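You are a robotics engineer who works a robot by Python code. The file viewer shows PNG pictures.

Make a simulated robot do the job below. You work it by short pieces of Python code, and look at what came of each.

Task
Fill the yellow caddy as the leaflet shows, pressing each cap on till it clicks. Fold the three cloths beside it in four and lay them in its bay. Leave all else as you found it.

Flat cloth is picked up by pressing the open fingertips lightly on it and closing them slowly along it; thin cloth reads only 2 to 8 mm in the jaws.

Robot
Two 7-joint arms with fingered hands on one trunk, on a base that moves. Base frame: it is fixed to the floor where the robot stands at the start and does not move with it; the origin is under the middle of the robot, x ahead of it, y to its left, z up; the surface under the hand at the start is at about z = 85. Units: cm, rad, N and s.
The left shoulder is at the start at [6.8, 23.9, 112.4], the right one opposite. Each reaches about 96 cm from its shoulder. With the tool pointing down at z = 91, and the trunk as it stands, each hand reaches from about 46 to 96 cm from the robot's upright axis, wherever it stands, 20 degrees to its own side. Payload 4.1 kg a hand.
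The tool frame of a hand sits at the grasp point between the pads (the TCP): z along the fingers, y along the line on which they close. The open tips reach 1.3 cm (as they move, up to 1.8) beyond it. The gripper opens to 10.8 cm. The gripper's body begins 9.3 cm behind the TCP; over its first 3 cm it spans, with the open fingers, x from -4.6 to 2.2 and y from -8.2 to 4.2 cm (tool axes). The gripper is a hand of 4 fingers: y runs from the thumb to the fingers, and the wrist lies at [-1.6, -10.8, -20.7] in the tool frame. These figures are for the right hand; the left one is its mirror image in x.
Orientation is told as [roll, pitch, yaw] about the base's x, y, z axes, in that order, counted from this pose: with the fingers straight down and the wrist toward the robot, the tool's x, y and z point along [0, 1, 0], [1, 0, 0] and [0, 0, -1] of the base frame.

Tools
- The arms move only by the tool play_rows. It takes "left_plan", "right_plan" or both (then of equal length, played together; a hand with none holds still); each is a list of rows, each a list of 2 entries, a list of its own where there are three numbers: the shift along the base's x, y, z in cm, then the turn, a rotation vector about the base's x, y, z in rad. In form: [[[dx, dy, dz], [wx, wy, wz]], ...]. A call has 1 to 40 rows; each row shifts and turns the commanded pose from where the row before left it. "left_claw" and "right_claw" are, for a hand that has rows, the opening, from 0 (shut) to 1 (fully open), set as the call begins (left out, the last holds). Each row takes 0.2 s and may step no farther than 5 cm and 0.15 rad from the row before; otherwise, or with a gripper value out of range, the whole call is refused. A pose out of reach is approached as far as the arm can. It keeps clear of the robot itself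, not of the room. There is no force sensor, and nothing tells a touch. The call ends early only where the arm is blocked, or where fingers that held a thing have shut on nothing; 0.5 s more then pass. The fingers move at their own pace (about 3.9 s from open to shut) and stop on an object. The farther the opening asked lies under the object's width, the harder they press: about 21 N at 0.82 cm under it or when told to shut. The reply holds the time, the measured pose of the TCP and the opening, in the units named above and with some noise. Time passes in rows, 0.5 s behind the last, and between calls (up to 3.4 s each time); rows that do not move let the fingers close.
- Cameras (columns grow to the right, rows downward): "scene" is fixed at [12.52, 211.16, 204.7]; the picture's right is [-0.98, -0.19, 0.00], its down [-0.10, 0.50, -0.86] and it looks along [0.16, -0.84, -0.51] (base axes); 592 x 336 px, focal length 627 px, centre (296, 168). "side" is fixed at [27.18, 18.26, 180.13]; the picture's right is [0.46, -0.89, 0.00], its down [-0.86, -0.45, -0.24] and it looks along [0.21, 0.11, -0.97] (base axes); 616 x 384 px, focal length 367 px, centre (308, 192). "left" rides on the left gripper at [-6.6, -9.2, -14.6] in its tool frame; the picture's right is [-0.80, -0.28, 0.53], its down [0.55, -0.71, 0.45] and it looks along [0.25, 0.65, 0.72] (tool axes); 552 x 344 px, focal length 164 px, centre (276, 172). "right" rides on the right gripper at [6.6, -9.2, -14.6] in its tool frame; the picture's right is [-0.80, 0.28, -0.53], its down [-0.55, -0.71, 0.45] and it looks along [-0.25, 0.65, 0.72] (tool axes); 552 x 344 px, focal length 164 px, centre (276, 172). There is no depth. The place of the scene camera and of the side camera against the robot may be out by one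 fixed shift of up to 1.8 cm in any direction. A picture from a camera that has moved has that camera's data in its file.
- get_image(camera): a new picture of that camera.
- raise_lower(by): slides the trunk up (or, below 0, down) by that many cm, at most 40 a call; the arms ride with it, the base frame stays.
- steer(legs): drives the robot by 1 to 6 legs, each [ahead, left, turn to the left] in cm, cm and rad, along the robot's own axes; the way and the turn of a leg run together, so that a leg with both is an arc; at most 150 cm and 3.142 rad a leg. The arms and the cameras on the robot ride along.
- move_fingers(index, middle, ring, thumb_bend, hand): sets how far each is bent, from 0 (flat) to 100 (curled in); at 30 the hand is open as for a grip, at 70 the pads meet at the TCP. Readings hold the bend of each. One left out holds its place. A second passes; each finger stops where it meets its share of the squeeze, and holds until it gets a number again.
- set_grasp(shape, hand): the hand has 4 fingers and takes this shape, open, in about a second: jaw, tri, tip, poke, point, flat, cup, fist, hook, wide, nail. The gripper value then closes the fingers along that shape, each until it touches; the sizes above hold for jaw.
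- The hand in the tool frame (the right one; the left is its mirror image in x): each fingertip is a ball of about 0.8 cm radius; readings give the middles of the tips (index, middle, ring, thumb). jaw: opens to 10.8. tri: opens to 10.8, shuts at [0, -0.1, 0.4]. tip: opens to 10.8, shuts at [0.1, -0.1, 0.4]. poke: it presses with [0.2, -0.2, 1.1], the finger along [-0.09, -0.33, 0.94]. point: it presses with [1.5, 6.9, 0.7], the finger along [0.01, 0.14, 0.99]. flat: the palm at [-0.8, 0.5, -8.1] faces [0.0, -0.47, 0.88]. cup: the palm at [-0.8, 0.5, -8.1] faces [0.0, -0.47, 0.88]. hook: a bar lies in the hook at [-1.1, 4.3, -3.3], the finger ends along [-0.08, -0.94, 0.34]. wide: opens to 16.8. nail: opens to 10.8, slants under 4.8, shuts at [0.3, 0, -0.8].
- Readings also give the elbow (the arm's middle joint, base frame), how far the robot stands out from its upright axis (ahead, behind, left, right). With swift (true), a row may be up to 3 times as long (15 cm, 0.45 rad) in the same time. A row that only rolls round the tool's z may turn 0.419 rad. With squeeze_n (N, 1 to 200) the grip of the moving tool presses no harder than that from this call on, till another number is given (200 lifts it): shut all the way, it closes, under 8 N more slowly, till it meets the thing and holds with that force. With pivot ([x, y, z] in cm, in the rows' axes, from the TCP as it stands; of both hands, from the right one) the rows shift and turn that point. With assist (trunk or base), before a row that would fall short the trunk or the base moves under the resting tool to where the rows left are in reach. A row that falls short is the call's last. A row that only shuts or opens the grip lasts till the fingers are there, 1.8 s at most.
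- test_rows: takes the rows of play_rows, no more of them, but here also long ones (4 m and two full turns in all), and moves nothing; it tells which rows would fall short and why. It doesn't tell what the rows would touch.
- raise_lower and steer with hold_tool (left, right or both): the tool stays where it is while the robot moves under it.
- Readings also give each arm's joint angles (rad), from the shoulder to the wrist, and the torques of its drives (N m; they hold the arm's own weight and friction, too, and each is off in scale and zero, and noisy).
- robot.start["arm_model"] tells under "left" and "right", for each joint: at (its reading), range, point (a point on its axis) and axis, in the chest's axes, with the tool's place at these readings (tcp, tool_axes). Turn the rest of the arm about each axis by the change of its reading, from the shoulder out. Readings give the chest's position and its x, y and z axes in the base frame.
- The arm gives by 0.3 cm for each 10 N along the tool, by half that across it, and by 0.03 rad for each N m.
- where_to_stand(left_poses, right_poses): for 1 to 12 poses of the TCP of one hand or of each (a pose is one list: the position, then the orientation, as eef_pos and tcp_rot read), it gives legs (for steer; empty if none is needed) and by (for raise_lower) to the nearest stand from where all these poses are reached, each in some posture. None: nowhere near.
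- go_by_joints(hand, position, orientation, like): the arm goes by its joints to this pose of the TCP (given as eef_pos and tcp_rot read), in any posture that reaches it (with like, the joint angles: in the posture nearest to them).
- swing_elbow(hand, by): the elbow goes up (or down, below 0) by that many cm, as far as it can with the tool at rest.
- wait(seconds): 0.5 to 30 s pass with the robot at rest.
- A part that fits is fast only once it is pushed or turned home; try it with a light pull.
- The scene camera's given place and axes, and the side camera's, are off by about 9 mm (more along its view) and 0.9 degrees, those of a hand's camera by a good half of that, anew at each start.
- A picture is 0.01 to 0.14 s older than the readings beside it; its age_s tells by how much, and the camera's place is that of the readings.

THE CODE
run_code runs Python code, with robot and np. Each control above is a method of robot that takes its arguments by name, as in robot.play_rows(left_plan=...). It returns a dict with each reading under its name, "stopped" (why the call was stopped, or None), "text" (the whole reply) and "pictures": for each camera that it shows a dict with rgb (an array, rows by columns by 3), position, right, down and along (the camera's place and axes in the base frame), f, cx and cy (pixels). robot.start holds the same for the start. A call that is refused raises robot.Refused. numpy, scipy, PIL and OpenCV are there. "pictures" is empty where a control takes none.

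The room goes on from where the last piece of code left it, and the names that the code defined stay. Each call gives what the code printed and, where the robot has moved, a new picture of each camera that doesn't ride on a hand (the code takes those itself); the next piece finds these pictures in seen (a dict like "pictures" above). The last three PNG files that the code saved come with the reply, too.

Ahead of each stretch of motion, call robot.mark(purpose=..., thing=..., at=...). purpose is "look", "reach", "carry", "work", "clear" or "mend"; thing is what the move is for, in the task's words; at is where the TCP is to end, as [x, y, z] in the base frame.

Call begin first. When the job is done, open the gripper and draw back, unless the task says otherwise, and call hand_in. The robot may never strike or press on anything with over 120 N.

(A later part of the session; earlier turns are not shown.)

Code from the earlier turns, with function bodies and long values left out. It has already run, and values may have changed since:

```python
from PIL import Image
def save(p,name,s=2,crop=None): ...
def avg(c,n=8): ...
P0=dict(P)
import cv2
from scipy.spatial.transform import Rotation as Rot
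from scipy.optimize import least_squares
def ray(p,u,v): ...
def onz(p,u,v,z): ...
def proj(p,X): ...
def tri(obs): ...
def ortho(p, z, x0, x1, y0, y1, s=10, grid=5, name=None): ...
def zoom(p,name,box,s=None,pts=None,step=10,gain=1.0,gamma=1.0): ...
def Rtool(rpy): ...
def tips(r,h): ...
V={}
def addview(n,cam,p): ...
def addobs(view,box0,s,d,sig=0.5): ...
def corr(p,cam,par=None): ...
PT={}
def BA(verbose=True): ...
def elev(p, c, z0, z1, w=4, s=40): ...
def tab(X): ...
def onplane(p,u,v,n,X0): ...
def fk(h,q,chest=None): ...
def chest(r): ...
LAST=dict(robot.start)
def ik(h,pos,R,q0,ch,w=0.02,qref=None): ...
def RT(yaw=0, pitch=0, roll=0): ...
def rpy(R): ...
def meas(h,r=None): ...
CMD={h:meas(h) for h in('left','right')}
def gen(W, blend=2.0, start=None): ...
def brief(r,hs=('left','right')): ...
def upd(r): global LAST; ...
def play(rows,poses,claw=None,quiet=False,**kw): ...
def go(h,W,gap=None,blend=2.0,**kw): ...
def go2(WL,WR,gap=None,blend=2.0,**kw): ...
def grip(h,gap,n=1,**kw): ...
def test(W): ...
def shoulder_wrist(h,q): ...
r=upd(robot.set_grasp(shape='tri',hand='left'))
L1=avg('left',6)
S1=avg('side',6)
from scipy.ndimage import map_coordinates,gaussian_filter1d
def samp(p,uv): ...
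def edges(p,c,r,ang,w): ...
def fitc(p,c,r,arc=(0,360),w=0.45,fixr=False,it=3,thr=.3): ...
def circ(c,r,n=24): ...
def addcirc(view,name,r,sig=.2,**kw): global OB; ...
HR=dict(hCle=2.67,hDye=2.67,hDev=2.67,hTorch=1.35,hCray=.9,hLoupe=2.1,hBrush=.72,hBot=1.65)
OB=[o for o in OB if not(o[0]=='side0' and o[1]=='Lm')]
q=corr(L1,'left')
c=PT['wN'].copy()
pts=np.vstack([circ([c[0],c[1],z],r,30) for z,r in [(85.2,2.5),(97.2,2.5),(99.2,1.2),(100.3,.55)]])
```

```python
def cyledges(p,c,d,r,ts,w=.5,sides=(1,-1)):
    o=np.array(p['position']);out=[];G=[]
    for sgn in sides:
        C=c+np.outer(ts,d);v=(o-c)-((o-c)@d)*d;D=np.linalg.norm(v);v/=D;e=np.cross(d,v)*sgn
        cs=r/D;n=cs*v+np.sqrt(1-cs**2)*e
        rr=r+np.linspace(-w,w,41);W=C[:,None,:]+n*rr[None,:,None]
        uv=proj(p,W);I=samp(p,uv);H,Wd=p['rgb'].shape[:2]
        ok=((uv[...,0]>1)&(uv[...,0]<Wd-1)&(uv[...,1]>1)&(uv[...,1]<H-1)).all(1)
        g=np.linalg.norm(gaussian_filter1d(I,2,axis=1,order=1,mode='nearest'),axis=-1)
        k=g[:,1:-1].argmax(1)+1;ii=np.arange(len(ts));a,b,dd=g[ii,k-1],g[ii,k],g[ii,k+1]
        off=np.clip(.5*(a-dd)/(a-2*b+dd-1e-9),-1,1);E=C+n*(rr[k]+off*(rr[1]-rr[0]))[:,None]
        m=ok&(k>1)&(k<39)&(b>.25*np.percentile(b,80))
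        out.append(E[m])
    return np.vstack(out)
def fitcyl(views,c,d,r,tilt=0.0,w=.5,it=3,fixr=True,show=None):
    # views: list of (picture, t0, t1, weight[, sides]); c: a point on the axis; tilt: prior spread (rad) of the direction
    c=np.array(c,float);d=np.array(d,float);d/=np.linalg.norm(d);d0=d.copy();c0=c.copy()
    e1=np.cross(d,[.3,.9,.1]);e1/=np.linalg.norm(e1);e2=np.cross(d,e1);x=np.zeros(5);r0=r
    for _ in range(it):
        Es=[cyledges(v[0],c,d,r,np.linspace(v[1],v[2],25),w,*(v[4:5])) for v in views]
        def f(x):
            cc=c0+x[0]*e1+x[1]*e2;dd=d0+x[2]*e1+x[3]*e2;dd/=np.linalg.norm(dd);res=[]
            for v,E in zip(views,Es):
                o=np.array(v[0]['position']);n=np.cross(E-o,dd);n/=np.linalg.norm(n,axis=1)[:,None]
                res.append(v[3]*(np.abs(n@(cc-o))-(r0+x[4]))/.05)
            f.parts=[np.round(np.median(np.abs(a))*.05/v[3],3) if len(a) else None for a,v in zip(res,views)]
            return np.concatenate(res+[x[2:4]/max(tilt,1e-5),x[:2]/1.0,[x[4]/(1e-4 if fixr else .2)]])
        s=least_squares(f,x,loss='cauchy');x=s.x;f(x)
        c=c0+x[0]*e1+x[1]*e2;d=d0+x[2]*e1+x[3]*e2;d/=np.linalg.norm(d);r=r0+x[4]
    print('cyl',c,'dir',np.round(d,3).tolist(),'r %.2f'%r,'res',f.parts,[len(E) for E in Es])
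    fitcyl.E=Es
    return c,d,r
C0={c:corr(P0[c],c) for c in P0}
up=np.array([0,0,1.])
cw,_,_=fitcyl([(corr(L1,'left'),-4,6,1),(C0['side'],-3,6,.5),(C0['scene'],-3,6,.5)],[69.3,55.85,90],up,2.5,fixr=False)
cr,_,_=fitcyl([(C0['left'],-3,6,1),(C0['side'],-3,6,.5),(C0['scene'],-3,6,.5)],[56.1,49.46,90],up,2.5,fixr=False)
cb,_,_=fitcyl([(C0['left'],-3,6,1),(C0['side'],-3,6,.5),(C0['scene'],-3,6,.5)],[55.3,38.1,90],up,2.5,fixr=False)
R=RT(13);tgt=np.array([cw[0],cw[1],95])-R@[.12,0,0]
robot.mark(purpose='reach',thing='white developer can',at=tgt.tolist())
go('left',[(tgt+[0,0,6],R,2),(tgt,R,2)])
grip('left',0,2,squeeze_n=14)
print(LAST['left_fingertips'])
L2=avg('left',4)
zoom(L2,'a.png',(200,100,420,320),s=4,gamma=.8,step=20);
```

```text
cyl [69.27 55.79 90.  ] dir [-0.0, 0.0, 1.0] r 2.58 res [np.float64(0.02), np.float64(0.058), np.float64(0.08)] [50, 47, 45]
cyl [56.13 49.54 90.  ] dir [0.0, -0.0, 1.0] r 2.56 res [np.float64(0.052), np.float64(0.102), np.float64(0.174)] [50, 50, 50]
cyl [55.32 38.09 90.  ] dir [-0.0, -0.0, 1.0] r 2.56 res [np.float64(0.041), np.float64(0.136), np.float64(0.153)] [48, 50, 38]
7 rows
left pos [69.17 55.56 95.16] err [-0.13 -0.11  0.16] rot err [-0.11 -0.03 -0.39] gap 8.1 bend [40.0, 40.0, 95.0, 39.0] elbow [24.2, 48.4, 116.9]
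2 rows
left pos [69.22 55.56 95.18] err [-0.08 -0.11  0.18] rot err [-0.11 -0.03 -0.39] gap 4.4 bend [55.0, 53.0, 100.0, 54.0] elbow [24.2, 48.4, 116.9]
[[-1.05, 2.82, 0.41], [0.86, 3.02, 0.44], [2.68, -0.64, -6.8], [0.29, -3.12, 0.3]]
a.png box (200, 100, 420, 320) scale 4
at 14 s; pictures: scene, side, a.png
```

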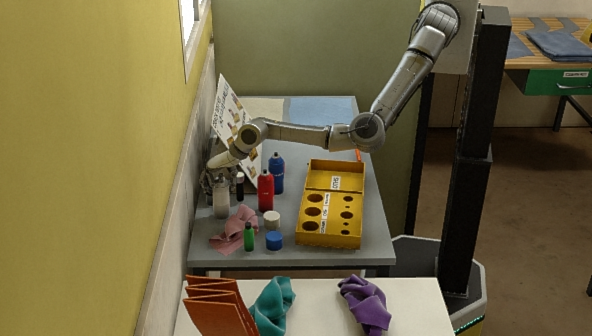

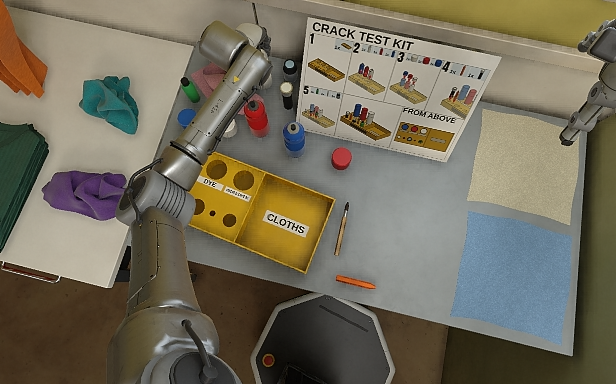

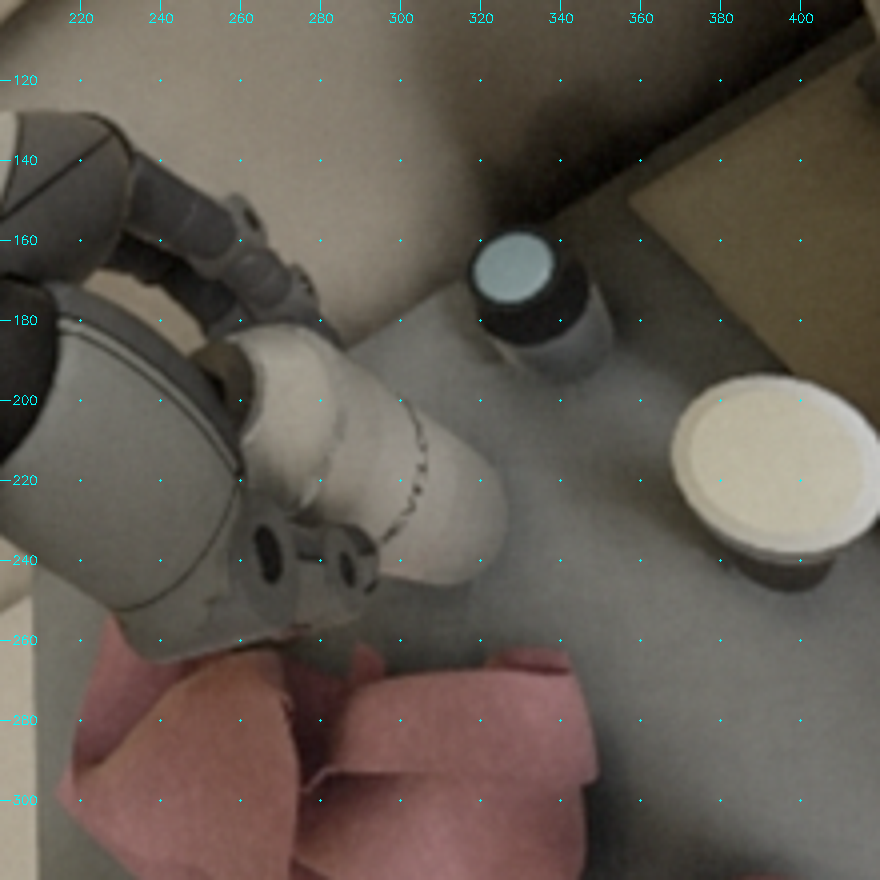

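```python
addview('left2','left',L2)
pm,Rm=meas('left');inh=Rm.T@(np.array([cw[0],cw[1],85.1])-pm);print('can foot in tool',inh)
R=RT(-8);h=PT['hDev'];tgt=np.array([h[0],h[1],90.9])-R@inh
robot.mark(purpose='carry',thing='white developer can',at=(tgt-[0,0,5.3]).tolist())
p=CMD['left'][0]
go('left',[(p+[0,0,8],None,2.5),(p+[-2,-.5,17.5],RT(10),3.5),([49.5,48.5,112.5],RT(-5),4),(tgt+[0.5,0,4],R,3),(tgt,R,1.5)],blend=2.5)
L3=avg('left',6);S3=avg('side',6);Sc3=avg('scene',6)
pm,Rm=meas('left');foot=pm+Rm@inh;print(foot)
q=corr(L3,'left')
pts=np.vstack([circ(foot,2.5,30),circ(foot+[0,0,12],2.5,30),circ(h,2.67,30)])
zoom(L3,'a.png',(240,160,400,300),s=6,gamma=.8,pts=proj(q,pts));
zoom(Sc3,'b.png',(280,140,380,240),s=8,gamma=.8,pts=proj(corr(Sc3,'scene'),pts));
```

```text
can foot in tool [ 0.23  0.1  10.08]
20 rows
left pos [ 40.25  44.99 101.24] err [-0.12 -0.06  0.26] rot err [ 0.02  0.11 -0.19] gap 4.33 bend [55.0, 53.0, 100.0, 55.0] elbow [-4.1, 51.3, 116.7]
[40.36 45.21 91.16]
a.png box (240, 160, 400, 300) scale 6
b.png box (280, 140, 380, 240) scale 8
at 18 s; pictures: scene, side, a.png, b.png
```

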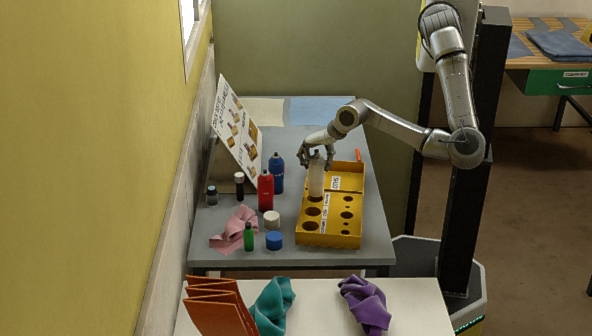

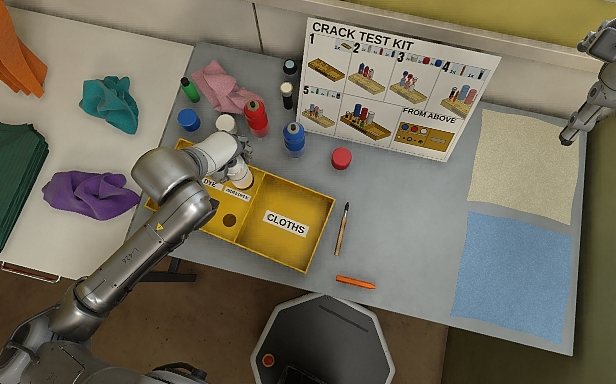

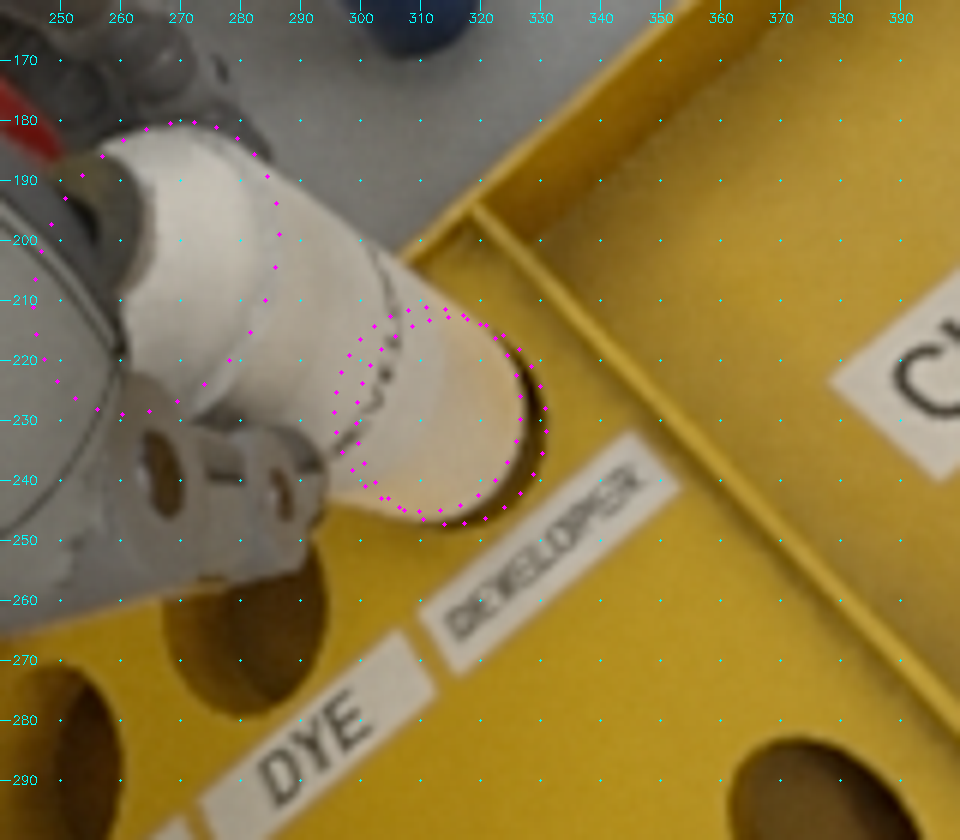

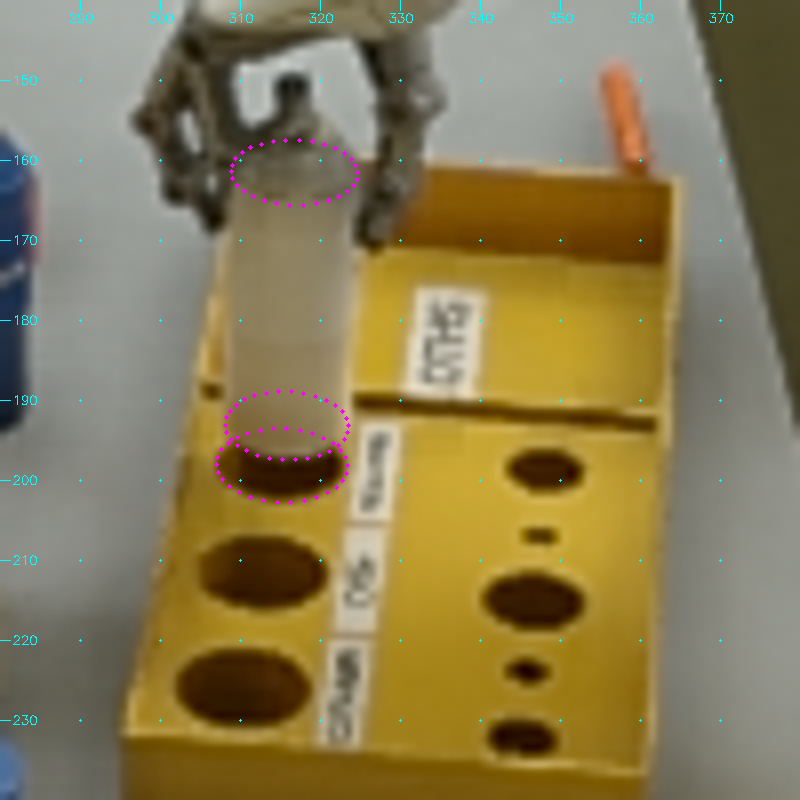

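```python
addview('left3','left',L3)
addcirc('left3','hBot',HR['hBot'],sig=.25);addcirc('left3','hBrush',HR['hBrush'],sig=.25,w=.35)
addcirc('left2','torch',1.6,sig=.3,w=.2);addcirc('left2','loupe',1.2,sig=.3,w=.3)
addobs('left3',(240,160),6,dict(dF=(470,203)),.6)
BA()
q=corr(L3,'left')
print(PT['hDev'],PT['hDye'],PT['hCle'])
c,d,_=fitcyl([(q,1,9,1),(corr(Sc3,'scene'),1,8,.4),(corr(S3,'side'),1,5,.3)],foot,up,2.55,tilt=.03,w=.35)
print(fitc(q,PT['hDev'],2.66,arc=(150,280),w=.2,fixr=True)[:4])
print(fitc(q,PT['hDye'],2.66,arc=(150,280),w=.3,fixr=True)[:4])
zoom(L3,'a.png',(200,100,552,344),s=3,gamma=.8,step=20,pts=proj(q,np.vstack([circ(PT[k],HR[k],16) for k in HR])));
```

```text
left3 hBot [29.74 43.43 89.22] d [-0.14  0.07] r 1.676 res 0.009 n 60
left3 hBrush [29.35 48.08 89.22] d [-0.13  0.05] r 0.733 res 0.008 n 60
left2 torch [65.74 45.88 95.3 ] d [-0.09  0.01] r 1.590 res 0.005 n 60
left2 loupe [74.32 49.56 91.24] d [-0.09  0.  ] r 1.234 res 0.012 n 60
cost 24.55609724524222 308
scene [-0.97 -0.3  -0.82] [-1.13  0.28 -1.8 ]
side [-0.17  0.06  0.73] [-1.63  0.94  0.03]
left [-0.56 -0.16 -0.14] [-0.21 -0.44  0.39]
right [-0.22 -0.1   0.18] [0.21 0.41 0.16]
[40.5  45.46 89.18] [39.86 53.11 89.19] [39.24 60.77 89.19]
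cyl [40.29 45.33 91.16] dir [-0.012, -0.004, 1.0] r 2.55 res [np.float64(0.051), np.float64(0.145), np.float64(0.068)] [47, 50, 50]
(array([40.46, 45.5 , 89.18]), 2.66, np.float64(0.014601037736817535), 60)
(array([39.85, 53.14, 89.19]), 2.66, np.float64(0.017609319509186427), 59)
a.png box (200, 100, 552, 344) scale 3
at 18 s; pictures: a.png
```

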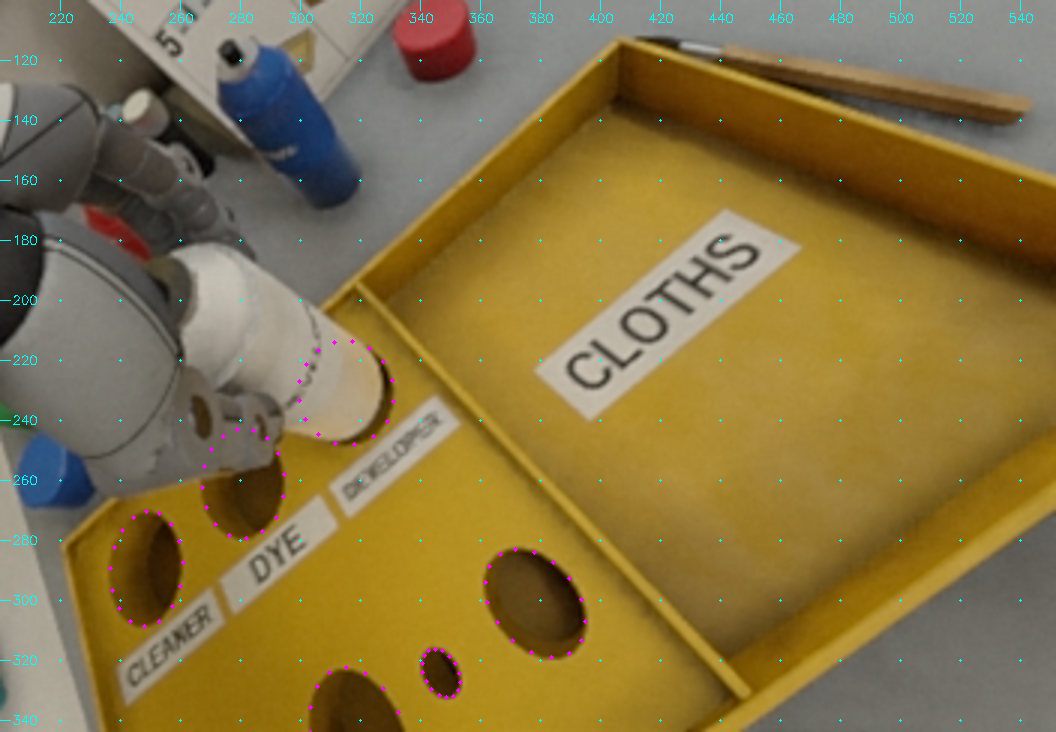

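```python
p=CMD['left'][0]
go('left',[(p+[.17,.15,-1],None,1),(p+[.17,.15,-3],None,.8)])
L4=avg('left',3);Sc4=avg('scene',3)
pm,Rm=meas('left');foot=pm+Rm@inh;print(foot)
a=zoom(L3,None,(240,160,350,270),s=5,gamma=.8,step=0);b=zoom(L4,None,(240,160,350,270),s=5,gamma=.8,step=0);c=zoom(Sc4,None,(280,130,390,240),s=5,gamma=.8,step=0)
Image.fromarray(np.hstack([a,b,c])).save('a.png')
```

```text
6 rows
left pos [40.46 45.04 98.23] err [-0.08 -0.16  0.25] rot err [ 0.13  0.1  -0.19] gap 4.33 bend [55.0, 53.0, 100.0, 55.0] elbow [-4.3, 50.3, 115.6]
[40.58 45.28 88.15]
None box (240, 160, 350, 270) scale 5
None box (240, 160, 350, 270) scale 5
None box (280, 130, 390, 240) scale 5
at 20 s; pictures: scene, side, a.png
```

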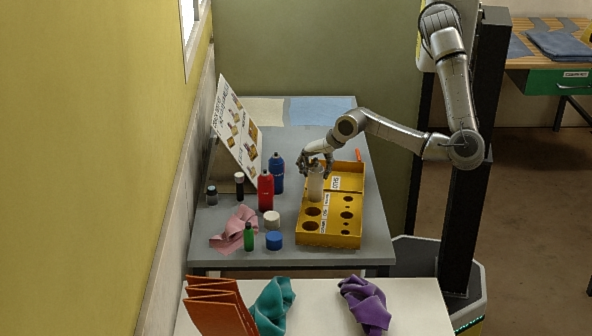

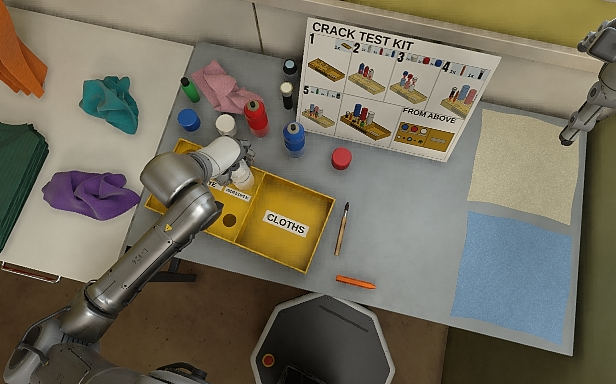

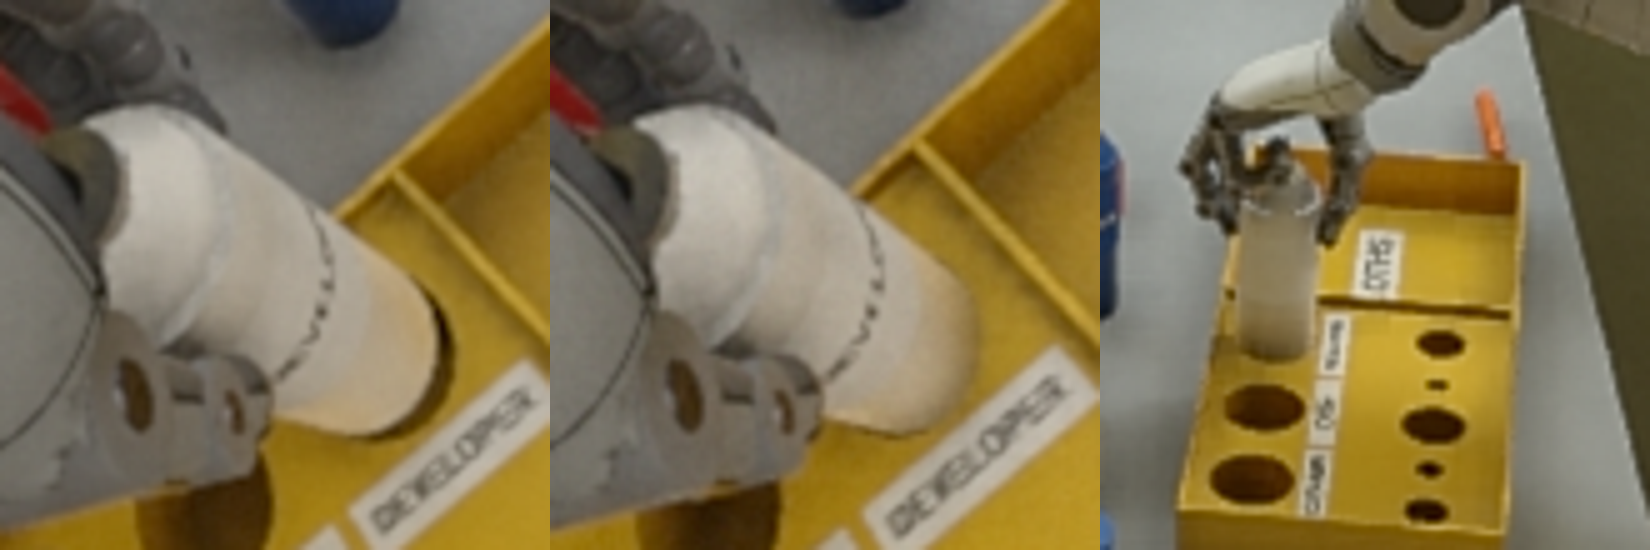

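```python
p=CMD['left'][0]
go('left',[(p+[0,0,-2.75],None,.9)])
print(LAST['left_fingertips'],LAST['left_joint torques'])
p=CMD['left'][0]
robot.mark(purpose='reach',thing='red dye can',at=[56.1,49.5,95])
R=RT(0)
go('left',[(p,None,1,.1,3),(p+[0,0,7],None,2.5),([45,46.5,106],RT(-5),3),([56.2,49.6,104],R,3)],gap=8)
L5=avg('left',6);S5=avg('side',6);Sc5=avg('scene',6)
q=corr(L5,'left');C0={c:corr(P0[c],c) for c in P0}
cr,_,_=fitcyl([(q,-3,6,1),(C0['left'],-3,6,.5),(C0['side'],-3,6,.3),(C0['scene'],-3,6,.3)],[56.1,49.6,90],up,2.56)
pts=np.vstack([circ([cr[0],cr[1],z],r,24) for z,r in [(85.1,2.5),(97.2,2.5),(99.1,1.25)]])
zoom(L5,'a.png',(200,20,552,344),s=3,gamma=.8,step=20,pts=proj(q,pts));
```

```text
6 rows
left pos [40.48 45.05 95.59] err [-0.06 -0.15  0.36] rot err [ 0.13  0.1  -0.19] gap 4.33 bend [55.0, 53.0, 100.0, 55.0] elbow [-4.4, 49.3, 114.7]
[[-1.05, 2.82, 0.41], [1.04, 3.03, 0.38], [2.62, -0.45, -7.03], [0.26, -3.03, 0.36]] [2.27, 12.17, 5.38, 5.92, -0.61, 0.57, 0.17]
14 rows
left pos [ 56.06  49.49 104.2 ] err [-0.14 -0.11  0.2 ] rot err [-0.   -0.11 -0.17] gap 8.25 bend [40.0, 40.0, 95.0, 40.0] elbow [11.7, 53.1, 116.8]
cyl [56.15 49.71 90.  ] dir [-0.0, -0.0, 1.0] r 2.56 res [np.float64(0.05), np.float64(0.053), np.float64(0.093), np.float64(0.182)] [50, 50, 50, 50]
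a.png box (200, 20, 552, 344) scale 3
at 26 s; pictures: scene, side, a.png
```

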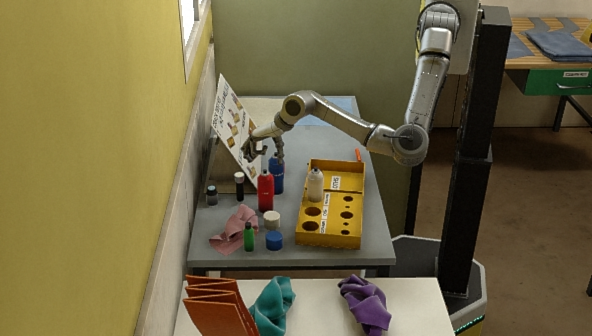

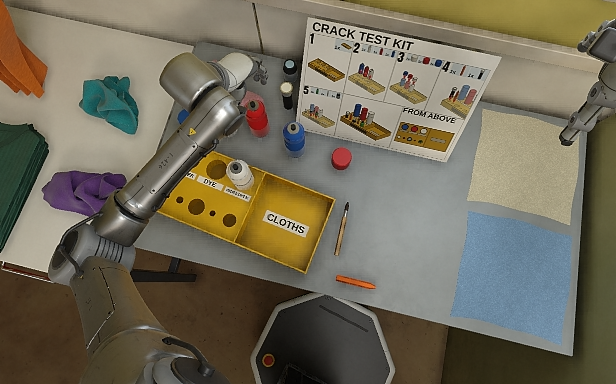

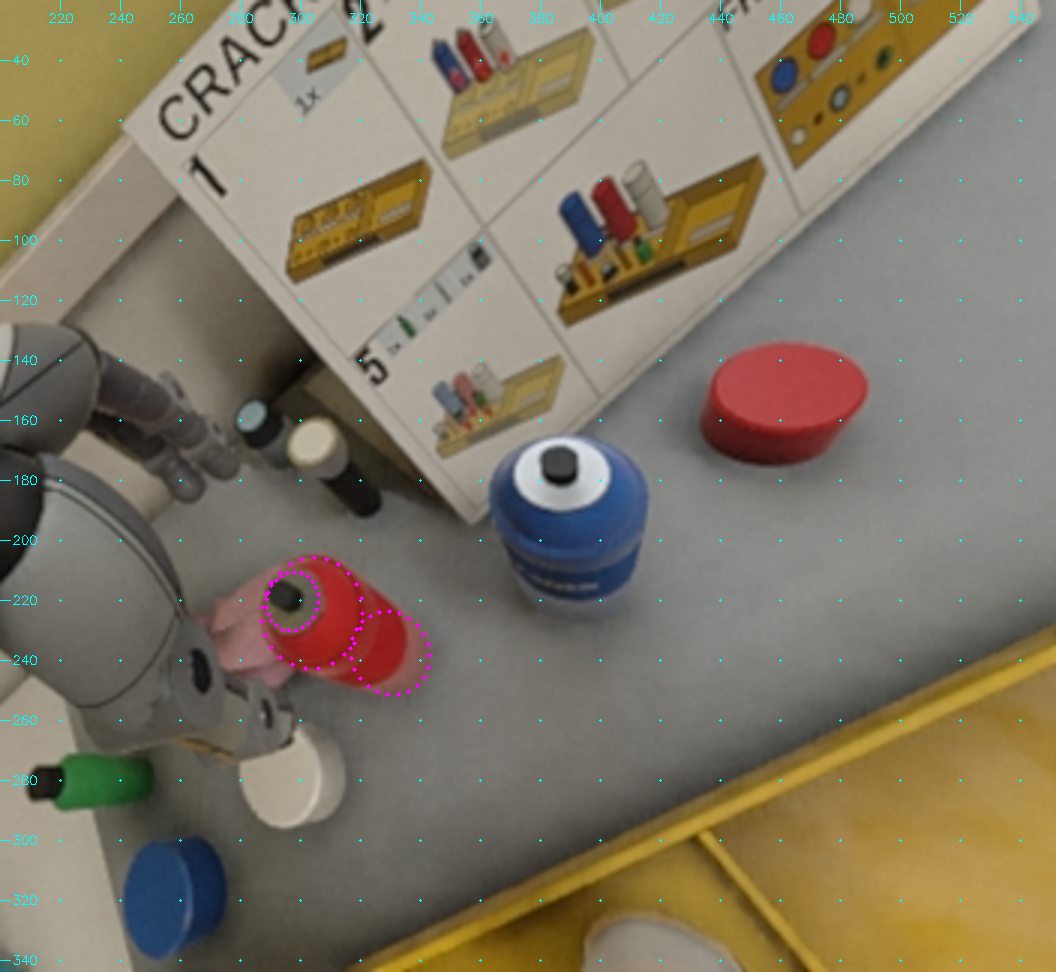

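```python
CMD['left']=(CMD['left'][0]+[-.1,-.11,.2],Rot.from_rotvec([0,0,-.004]).as_matrix()@CMD['left'][1])
addview('left5','left',L5)
addcirc('left5','rCap',2.55,sig=.4,w=.3);addcirc('left5','loupe',1.22,sig=.3,w=.3);addcirc('left5','torch',1.6,sig=.3,w=.3)
addobs('left5',(200,20),3,dict(dF=(700,828),bN=(560,460),rN=(282,594),lTL=(122,126),lX=(484,226)),.8)
BA();q=corr(L5,'left');C0={c:corr(P0[c],c) for c in P0}
cr,_,_=fitcyl([(q,-3,6,1),(C0['left'],-3,6,.5),(C0['side'],-3,6,.3),(C0['scene'],-3,6,.3)],cr,up,2.56)
cb,_,_=fitcyl([(q,0,6,.5),(C0['left'],-3,6,.5),(C0['side'],-3,6,.3),(C0['scene'],-3,6,.3)],cb,up,2.56)
def pickcan(c,R):
    tgt=np.array([c[0],c[1],95.15])-R@[.15,0.05,0]
    go('left',[(tgt+[0,0,6],R,2),(tgt,R,2)])
    grip('left',0,2,squeeze_n=14);print(LAST['left_fingertips'])
    pm,Rm=meas('left');inh=Rm.T@(np.array([c[0],c[1],85.1])-pm);print('can foot in tool',inh);return inh
def overhole(k,inh,r=2.55,arc=(150,280)):
    global Lh,Sh,Sch
    Lh=avg('left',6);Sh=avg('side',4);Sch=avg('scene',4)
    pm,Rm=meas('left');foot=pm+Rm@inh;print('foot by reckoning',foot,'hole',PT[k])
    q=corr(Lh,'left')
    c,d,_=fitcyl([(q,1,9,1),(corr(Sch,'scene'),1,8,.4),(corr(Sh,'side'),1,5,.3)],foot,up,r,tilt=.02,w=.35)
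    hc=fitc(q,PT[k],HR[k]-.01,arc=arc,w=.2,fixr=True);print('hole seen',hc[:4])
    pts=np.vstack([circ(c,2.5,30),circ(c+12*d,2.5,30),circ(hc[0],HR[k],30)])
    a=zoom(Lh,None,(240,160,360,280),s=6,gamma=.8,pts=proj(q,pts));b=zoom(Sch,None,(260,130,380,250),s=6,gamma=.8,pts=proj(corr(Sch,'scene'),pts))
    Image.fromarray(np.hstack([a,b])).save('a.png');print('correction',hc[0]-c);return hc[0]-c
inh=pickcan(cr,RT(4))
R=RT(-4);h=PT['hDye'];tgt=np.array([h[0],h[1],90.7])-R@inh
robot.mark(purpose='carry',thing='red dye can',at=(tgt-[0,0,5.2]).tolist())
p=CMD['left'][0]
go('left',[(p+[0,0,4],None,2),(p+[-2,.5,7.5],None,2.5),(tgt+[2,0,2],R,3),(tgt,R,1.5)],blend=2.5)
e=overhole('hDye',inh)
```

```text
left5 rCap [57.79 25.73 88.84] d [ 0.08 -0.03] r 2.426 res 0.032 n 60
left5 loupe [74.59 49.78 91.01] d [0.05 0.04] r 1.283 res 0.017 n 60
left5 torch [65.88 46.18 95.18] d [0.01 0.16] r 1.448 res 0.059 n 60
  resid left5 torch [ 0.54 -0.39]
cost 28.15177793180571 324
scene [-0.95 -0.31 -0.78] [-1.17  0.38 -1.72]
side [-0.08  0.12  0.73] [-1.7   1.04  0.09]
left [-0.54 -0.13 -0.13] [-0.22 -0.46  0.46]
right [-0.21 -0.08  0.21] [0.21 0.39 0.19]
cyl [56.21 49.71 90.  ] dir [-0.0, -0.0, 1.0] r 2.56 res [np.float64(0.049), np.float64(0.052), np.float64(0.103), np.float64(0.184)] [50, 50, 50, 50]
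cyl [55.33 38.29 90.  ] dir [-0.0, -0.0, 1.0] r 2.56 res [np.float64(0.051), np.float64(0.044), np.float64(0.132), np.float64(0.176)] [50, 48, 50, 38]
7 rows
left pos [56.18 49.52 95.08] err [ 0.01 -0.03 -0.07] rot err [-0.17 -0.01 -0.22] gap 8.25 bend [40.0, 40.0, 95.0, 40.0] elbow [10.9, 49.6, 113.1]
2 rows
left pos [56.22 49.53 95.11] err [ 0.05 -0.02 -0.04] rot err [-0.17 -0.01 -0.22] gap 4.37 bend [55.0, 55.0, 100.0, 55.0] elbow [10.9, 49.6, 113.1]
[[-0.94, 2.71, 0.37], [0.95, 2.91, 0.37], [2.73, -0.66, -6.8], [0.28, -3.2, 0.33]]
can foot in tool [ 0.21  0.   10.01]
13 rows
left pos [ 39.89  52.86 100.69] err [-0.03 -0.04 -0.02] rot err [-0.11  0.01  0.1 ] gap 4.37 bend [55.0, 55.0, 100.0, 55.0] elbow [-5.2, 53.0, 119.3]
foot by reckoning [39.9  53.05 90.68] hole [39.94 53.11 89.15]
cyl [39.94 52.95 90.68] dir [-0.007, 0.0, 1.0] r 2.55 res [np.float64(0.075), np.float64(0.09), np.float64(0.073)] [48, 50, 50]
hole seen (array([39.9 , 53.12, 89.15]), 2.66, np.float64(0.010809613215129188), 60)
None box (240, 160, 360, 280) scale 6
None box (260, 130, 380, 250) scale 6
correction [-0.04  0.17 -1.53]
at 34 s; pictures: scene, side, a.png
```

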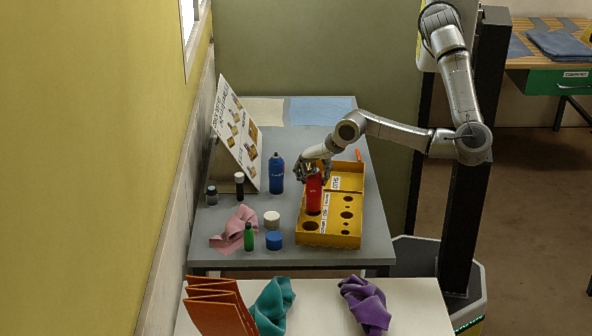

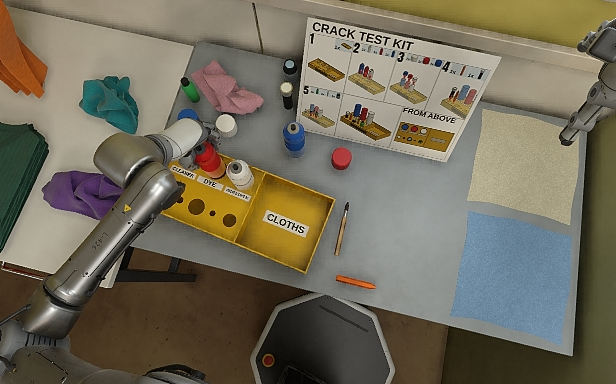

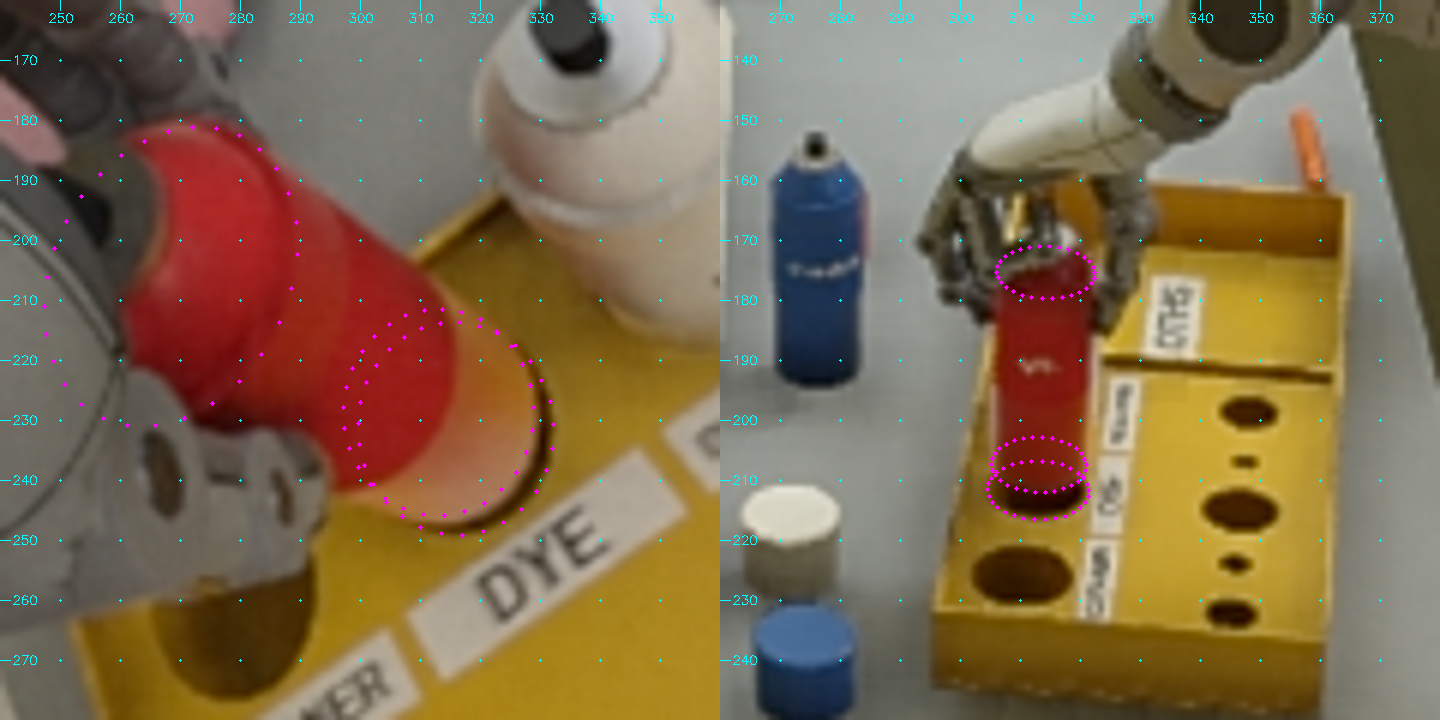

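```python
def slip(a,b,box):
    x0,y0,x1,y1=box
    A=np.float32(a['rgb'][y0:y1,x0:x1].mean(2));B=np.float32(b['rgb'][y0:y1,x0:x1].mean(2))
    Wm=np.eye(2,3,dtype=np.float32)
    try: cc,Wm=cv2.findTransformECC(A,B,Wm,cv2.MOTION_TRANSLATION,(3,50,1e-4),None,1)
    except Exception as ex: return 99
    print('in-hand shift',Wm[:,2],'match %.2f'%cc);return float(np.linalg.norm(Wm[:,2]))
def seatcan(dx,dy,inh):
    p=CMD['left'][0]
    go('left',[(p+[dx,dy,-.8],None,1),(p+[dx,dy,-2.7],None,.9)])
    L=avg('left',2)
    if slip(Lh,L,(256,186,282,222))>1.2:
        zoom(L,'b.png',(240,160,360,280),s=6,gamma=.8);raise RuntimeError('slipped')
    pm,Rm=meas('left');dz=85.42-(pm+Rm@inh)[2]
    go('left',[(CMD['left'][0]+[0,0,dz],None,.9)])
seatcan(0,.1,inh)
p=CMD['left'][0]
robot.mark(purpose='reach',thing='blue cleaner can',at=[55.3,38.3,95.2])
go('left',[(p,None,1,.1,3),(p+[0,0,7.5],None,2.5),([45,49,106],RT(-2),3),([55.35,38.15,104],RT(5),3.5)],gap=8)
L6=avg('left',6);S6=avg('side',6);Sc6=avg('scene',6)
q=corr(L6,'left')
cb,_,_=fitcyl([(q,-3,6,1),(corr(L5,'left'),0,6,.5),(C0['left'],-3,6,.5),(C0['side'],-3,6,.3),(C0['scene'],-3,6,.3)],cb,up,2.56)
pts=np.vstack([circ([cb[0],cb[1],z],r,24) for z,r in [(85.1,2.5),(97.2,2.5),(99.1,1.25)]])
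zoom(L6,'a.png',(200,0,552,344),s=4,gamma=.8,step=20,pts=proj(q,pts));
```

```text
5 rows
left pos [39.9  52.93 98.03] err [-0.02 -0.07  0.02] rot err [-0.11  0.01  0.1 ] gap 4.37 bend [55.0, 55.0, 100.0, 55.0] elbow [-5.2, 52.1, 118.2]
in-hand shift [-0.05 -0.08] match 0.98
5 rows
left pos [39.94 52.93 95.54] err [ 0.02 -0.07  0.13] rot err [-0.11  0.01  0.1 ] gap 4.37 bend [55.0, 55.0, 100.0, 55.0] elbow [-5.1, 51.3, 117.2]
15 rows
left pos [ 55.33  38.12 104.04] err [-0.02 -0.03  0.04] rot err [-0.13  0.16  0.21] gap 8.18 bend [41.0, 41.0, 95.0, 39.0] elbow [13.9, 48.7, 112.8]
cyl [55.32 38.29 90.  ] dir [-0.0, -0.0, 1.0] r 2.56 res [np.float64(0.056), np.float64(0.047), np.float64(0.046), np.float64(0.141), np.float64(0.168)] [50, 50, 48, 50, 38]
a.png box (200, 0, 552, 344) scale 4
at 42 s; pictures: scene, side, a.png
```

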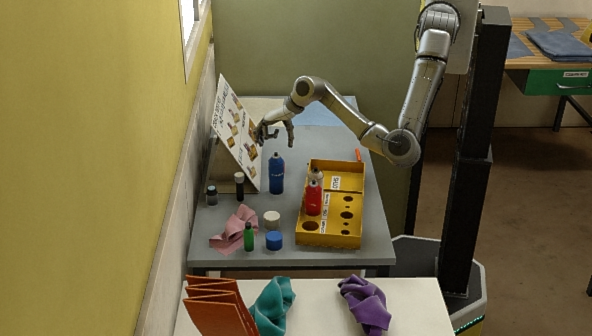

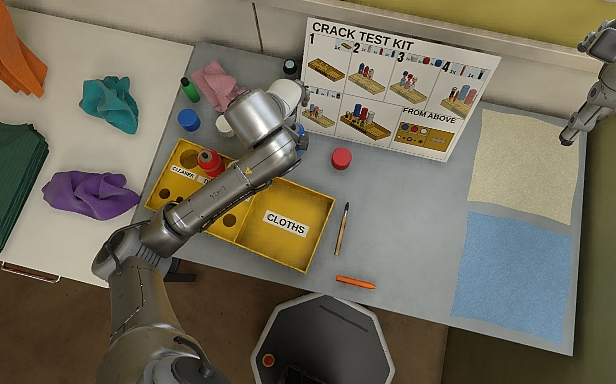

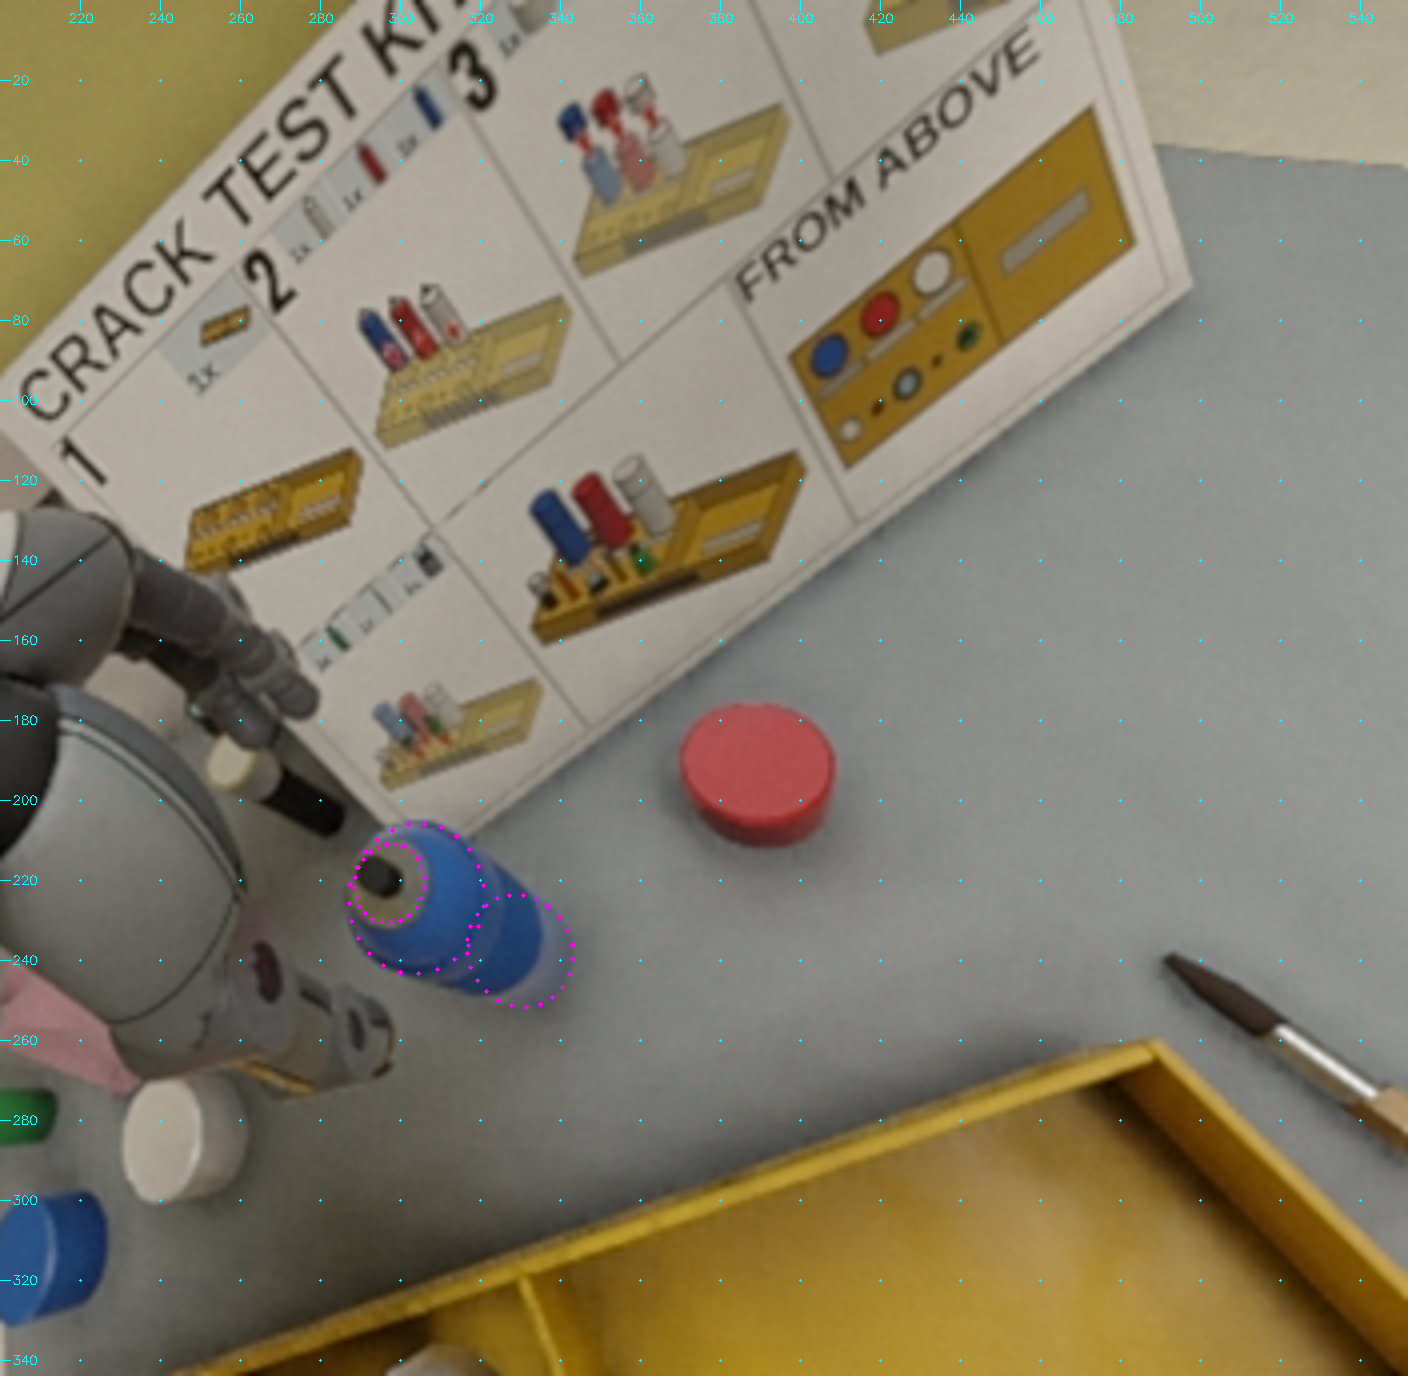

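```python
addview('left6','left',L6)
addcirc('left6','rCap',2.5,sig=.3,w=.25)
addobs('left6',(200,0),4,dict(dF=(520,1276),cFR=(1160,1040),brTip=(1164,958),lBR=(1194,286),fB=(829,356),fR=(880,313),fW=(932,270),fG=(968,336),lX=(438,526)),.7)
inh=pickcan(cb,RT(5))
R=RT(0);h=PT['hCle'];tgt=np.array([h[0],h[1],90.7])-R@inh
robot.mark(purpose='carry',thing='blue cleaner can',at=(tgt-[0,0,5.2]).tolist())
p=CMD['left'][0]
go('left',[(p+[0,0,4],None,2),(p+[-1,3,8.5],None,3),([49.5,57,103.7],R,4),(tgt+[1.5,.3,2.3],R,3),(tgt,R,1.5)],blend=2.5)
e=overhole('hCle',inh)
```

```text
left6 rCap [57.89 25.69 88.86] d [ 0.08 -0.07] r 2.466 res 0.035 n 60
7 rows
left pos [55.32 38.14 95.16] err [0.04 0.   0.01] rot err [-0.11 -0.01  0.1 ] gap 8.18 bend [41.0, 41.0, 95.0, 39.0] elbow [11.3, 46.1, 110.4]
2 rows
left pos [55.32 38.14 95.19] err [0.04 0.   0.04] rot err [-0.1  -0.12  0.1 ] gap 4.29 bend [55.0, 55.0, 100.0, 53.0] elbow [11.3, 46.1, 110.4]
[[-1.02, 2.73, 0.45], [0.93, 2.71, 0.43], [2.67, -0.68, -6.76], [0.21, -3.37, 0.24]]
can foot in tool [ 0.17 -0.01 10.09]
16 rows
left pos [ 39.33  60.62 100.79] err [0.01 0.02 0.  ] rot err [0.17 0.12 0.4 ] gap 4.25 bend [55.0, 55.0, 100.0, 53.0] elbow [-5.3, 54.6, 121.6]
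foot by reckoning [39.3  60.82 90.7 ] hole [39.31 60.77 89.16]
cyl [39.44 60.71 90.7 ] dir [-0.03, -0.004, 1.0] r 2.55 res [np.float64(0.029), np.float64(0.093), np.float64(0.081)] [48, 50, 50]
hole seen (array([39.27, 60.82, 89.16]), 2.66, np.float64(0.014293166873057261), 60)
None box (240, 160, 360, 280) scale 6
None box (260, 130, 380, 250) scale 6
correction [-0.17  0.1  -1.54]
at 50 s; pictures: scene, side, a.png
```

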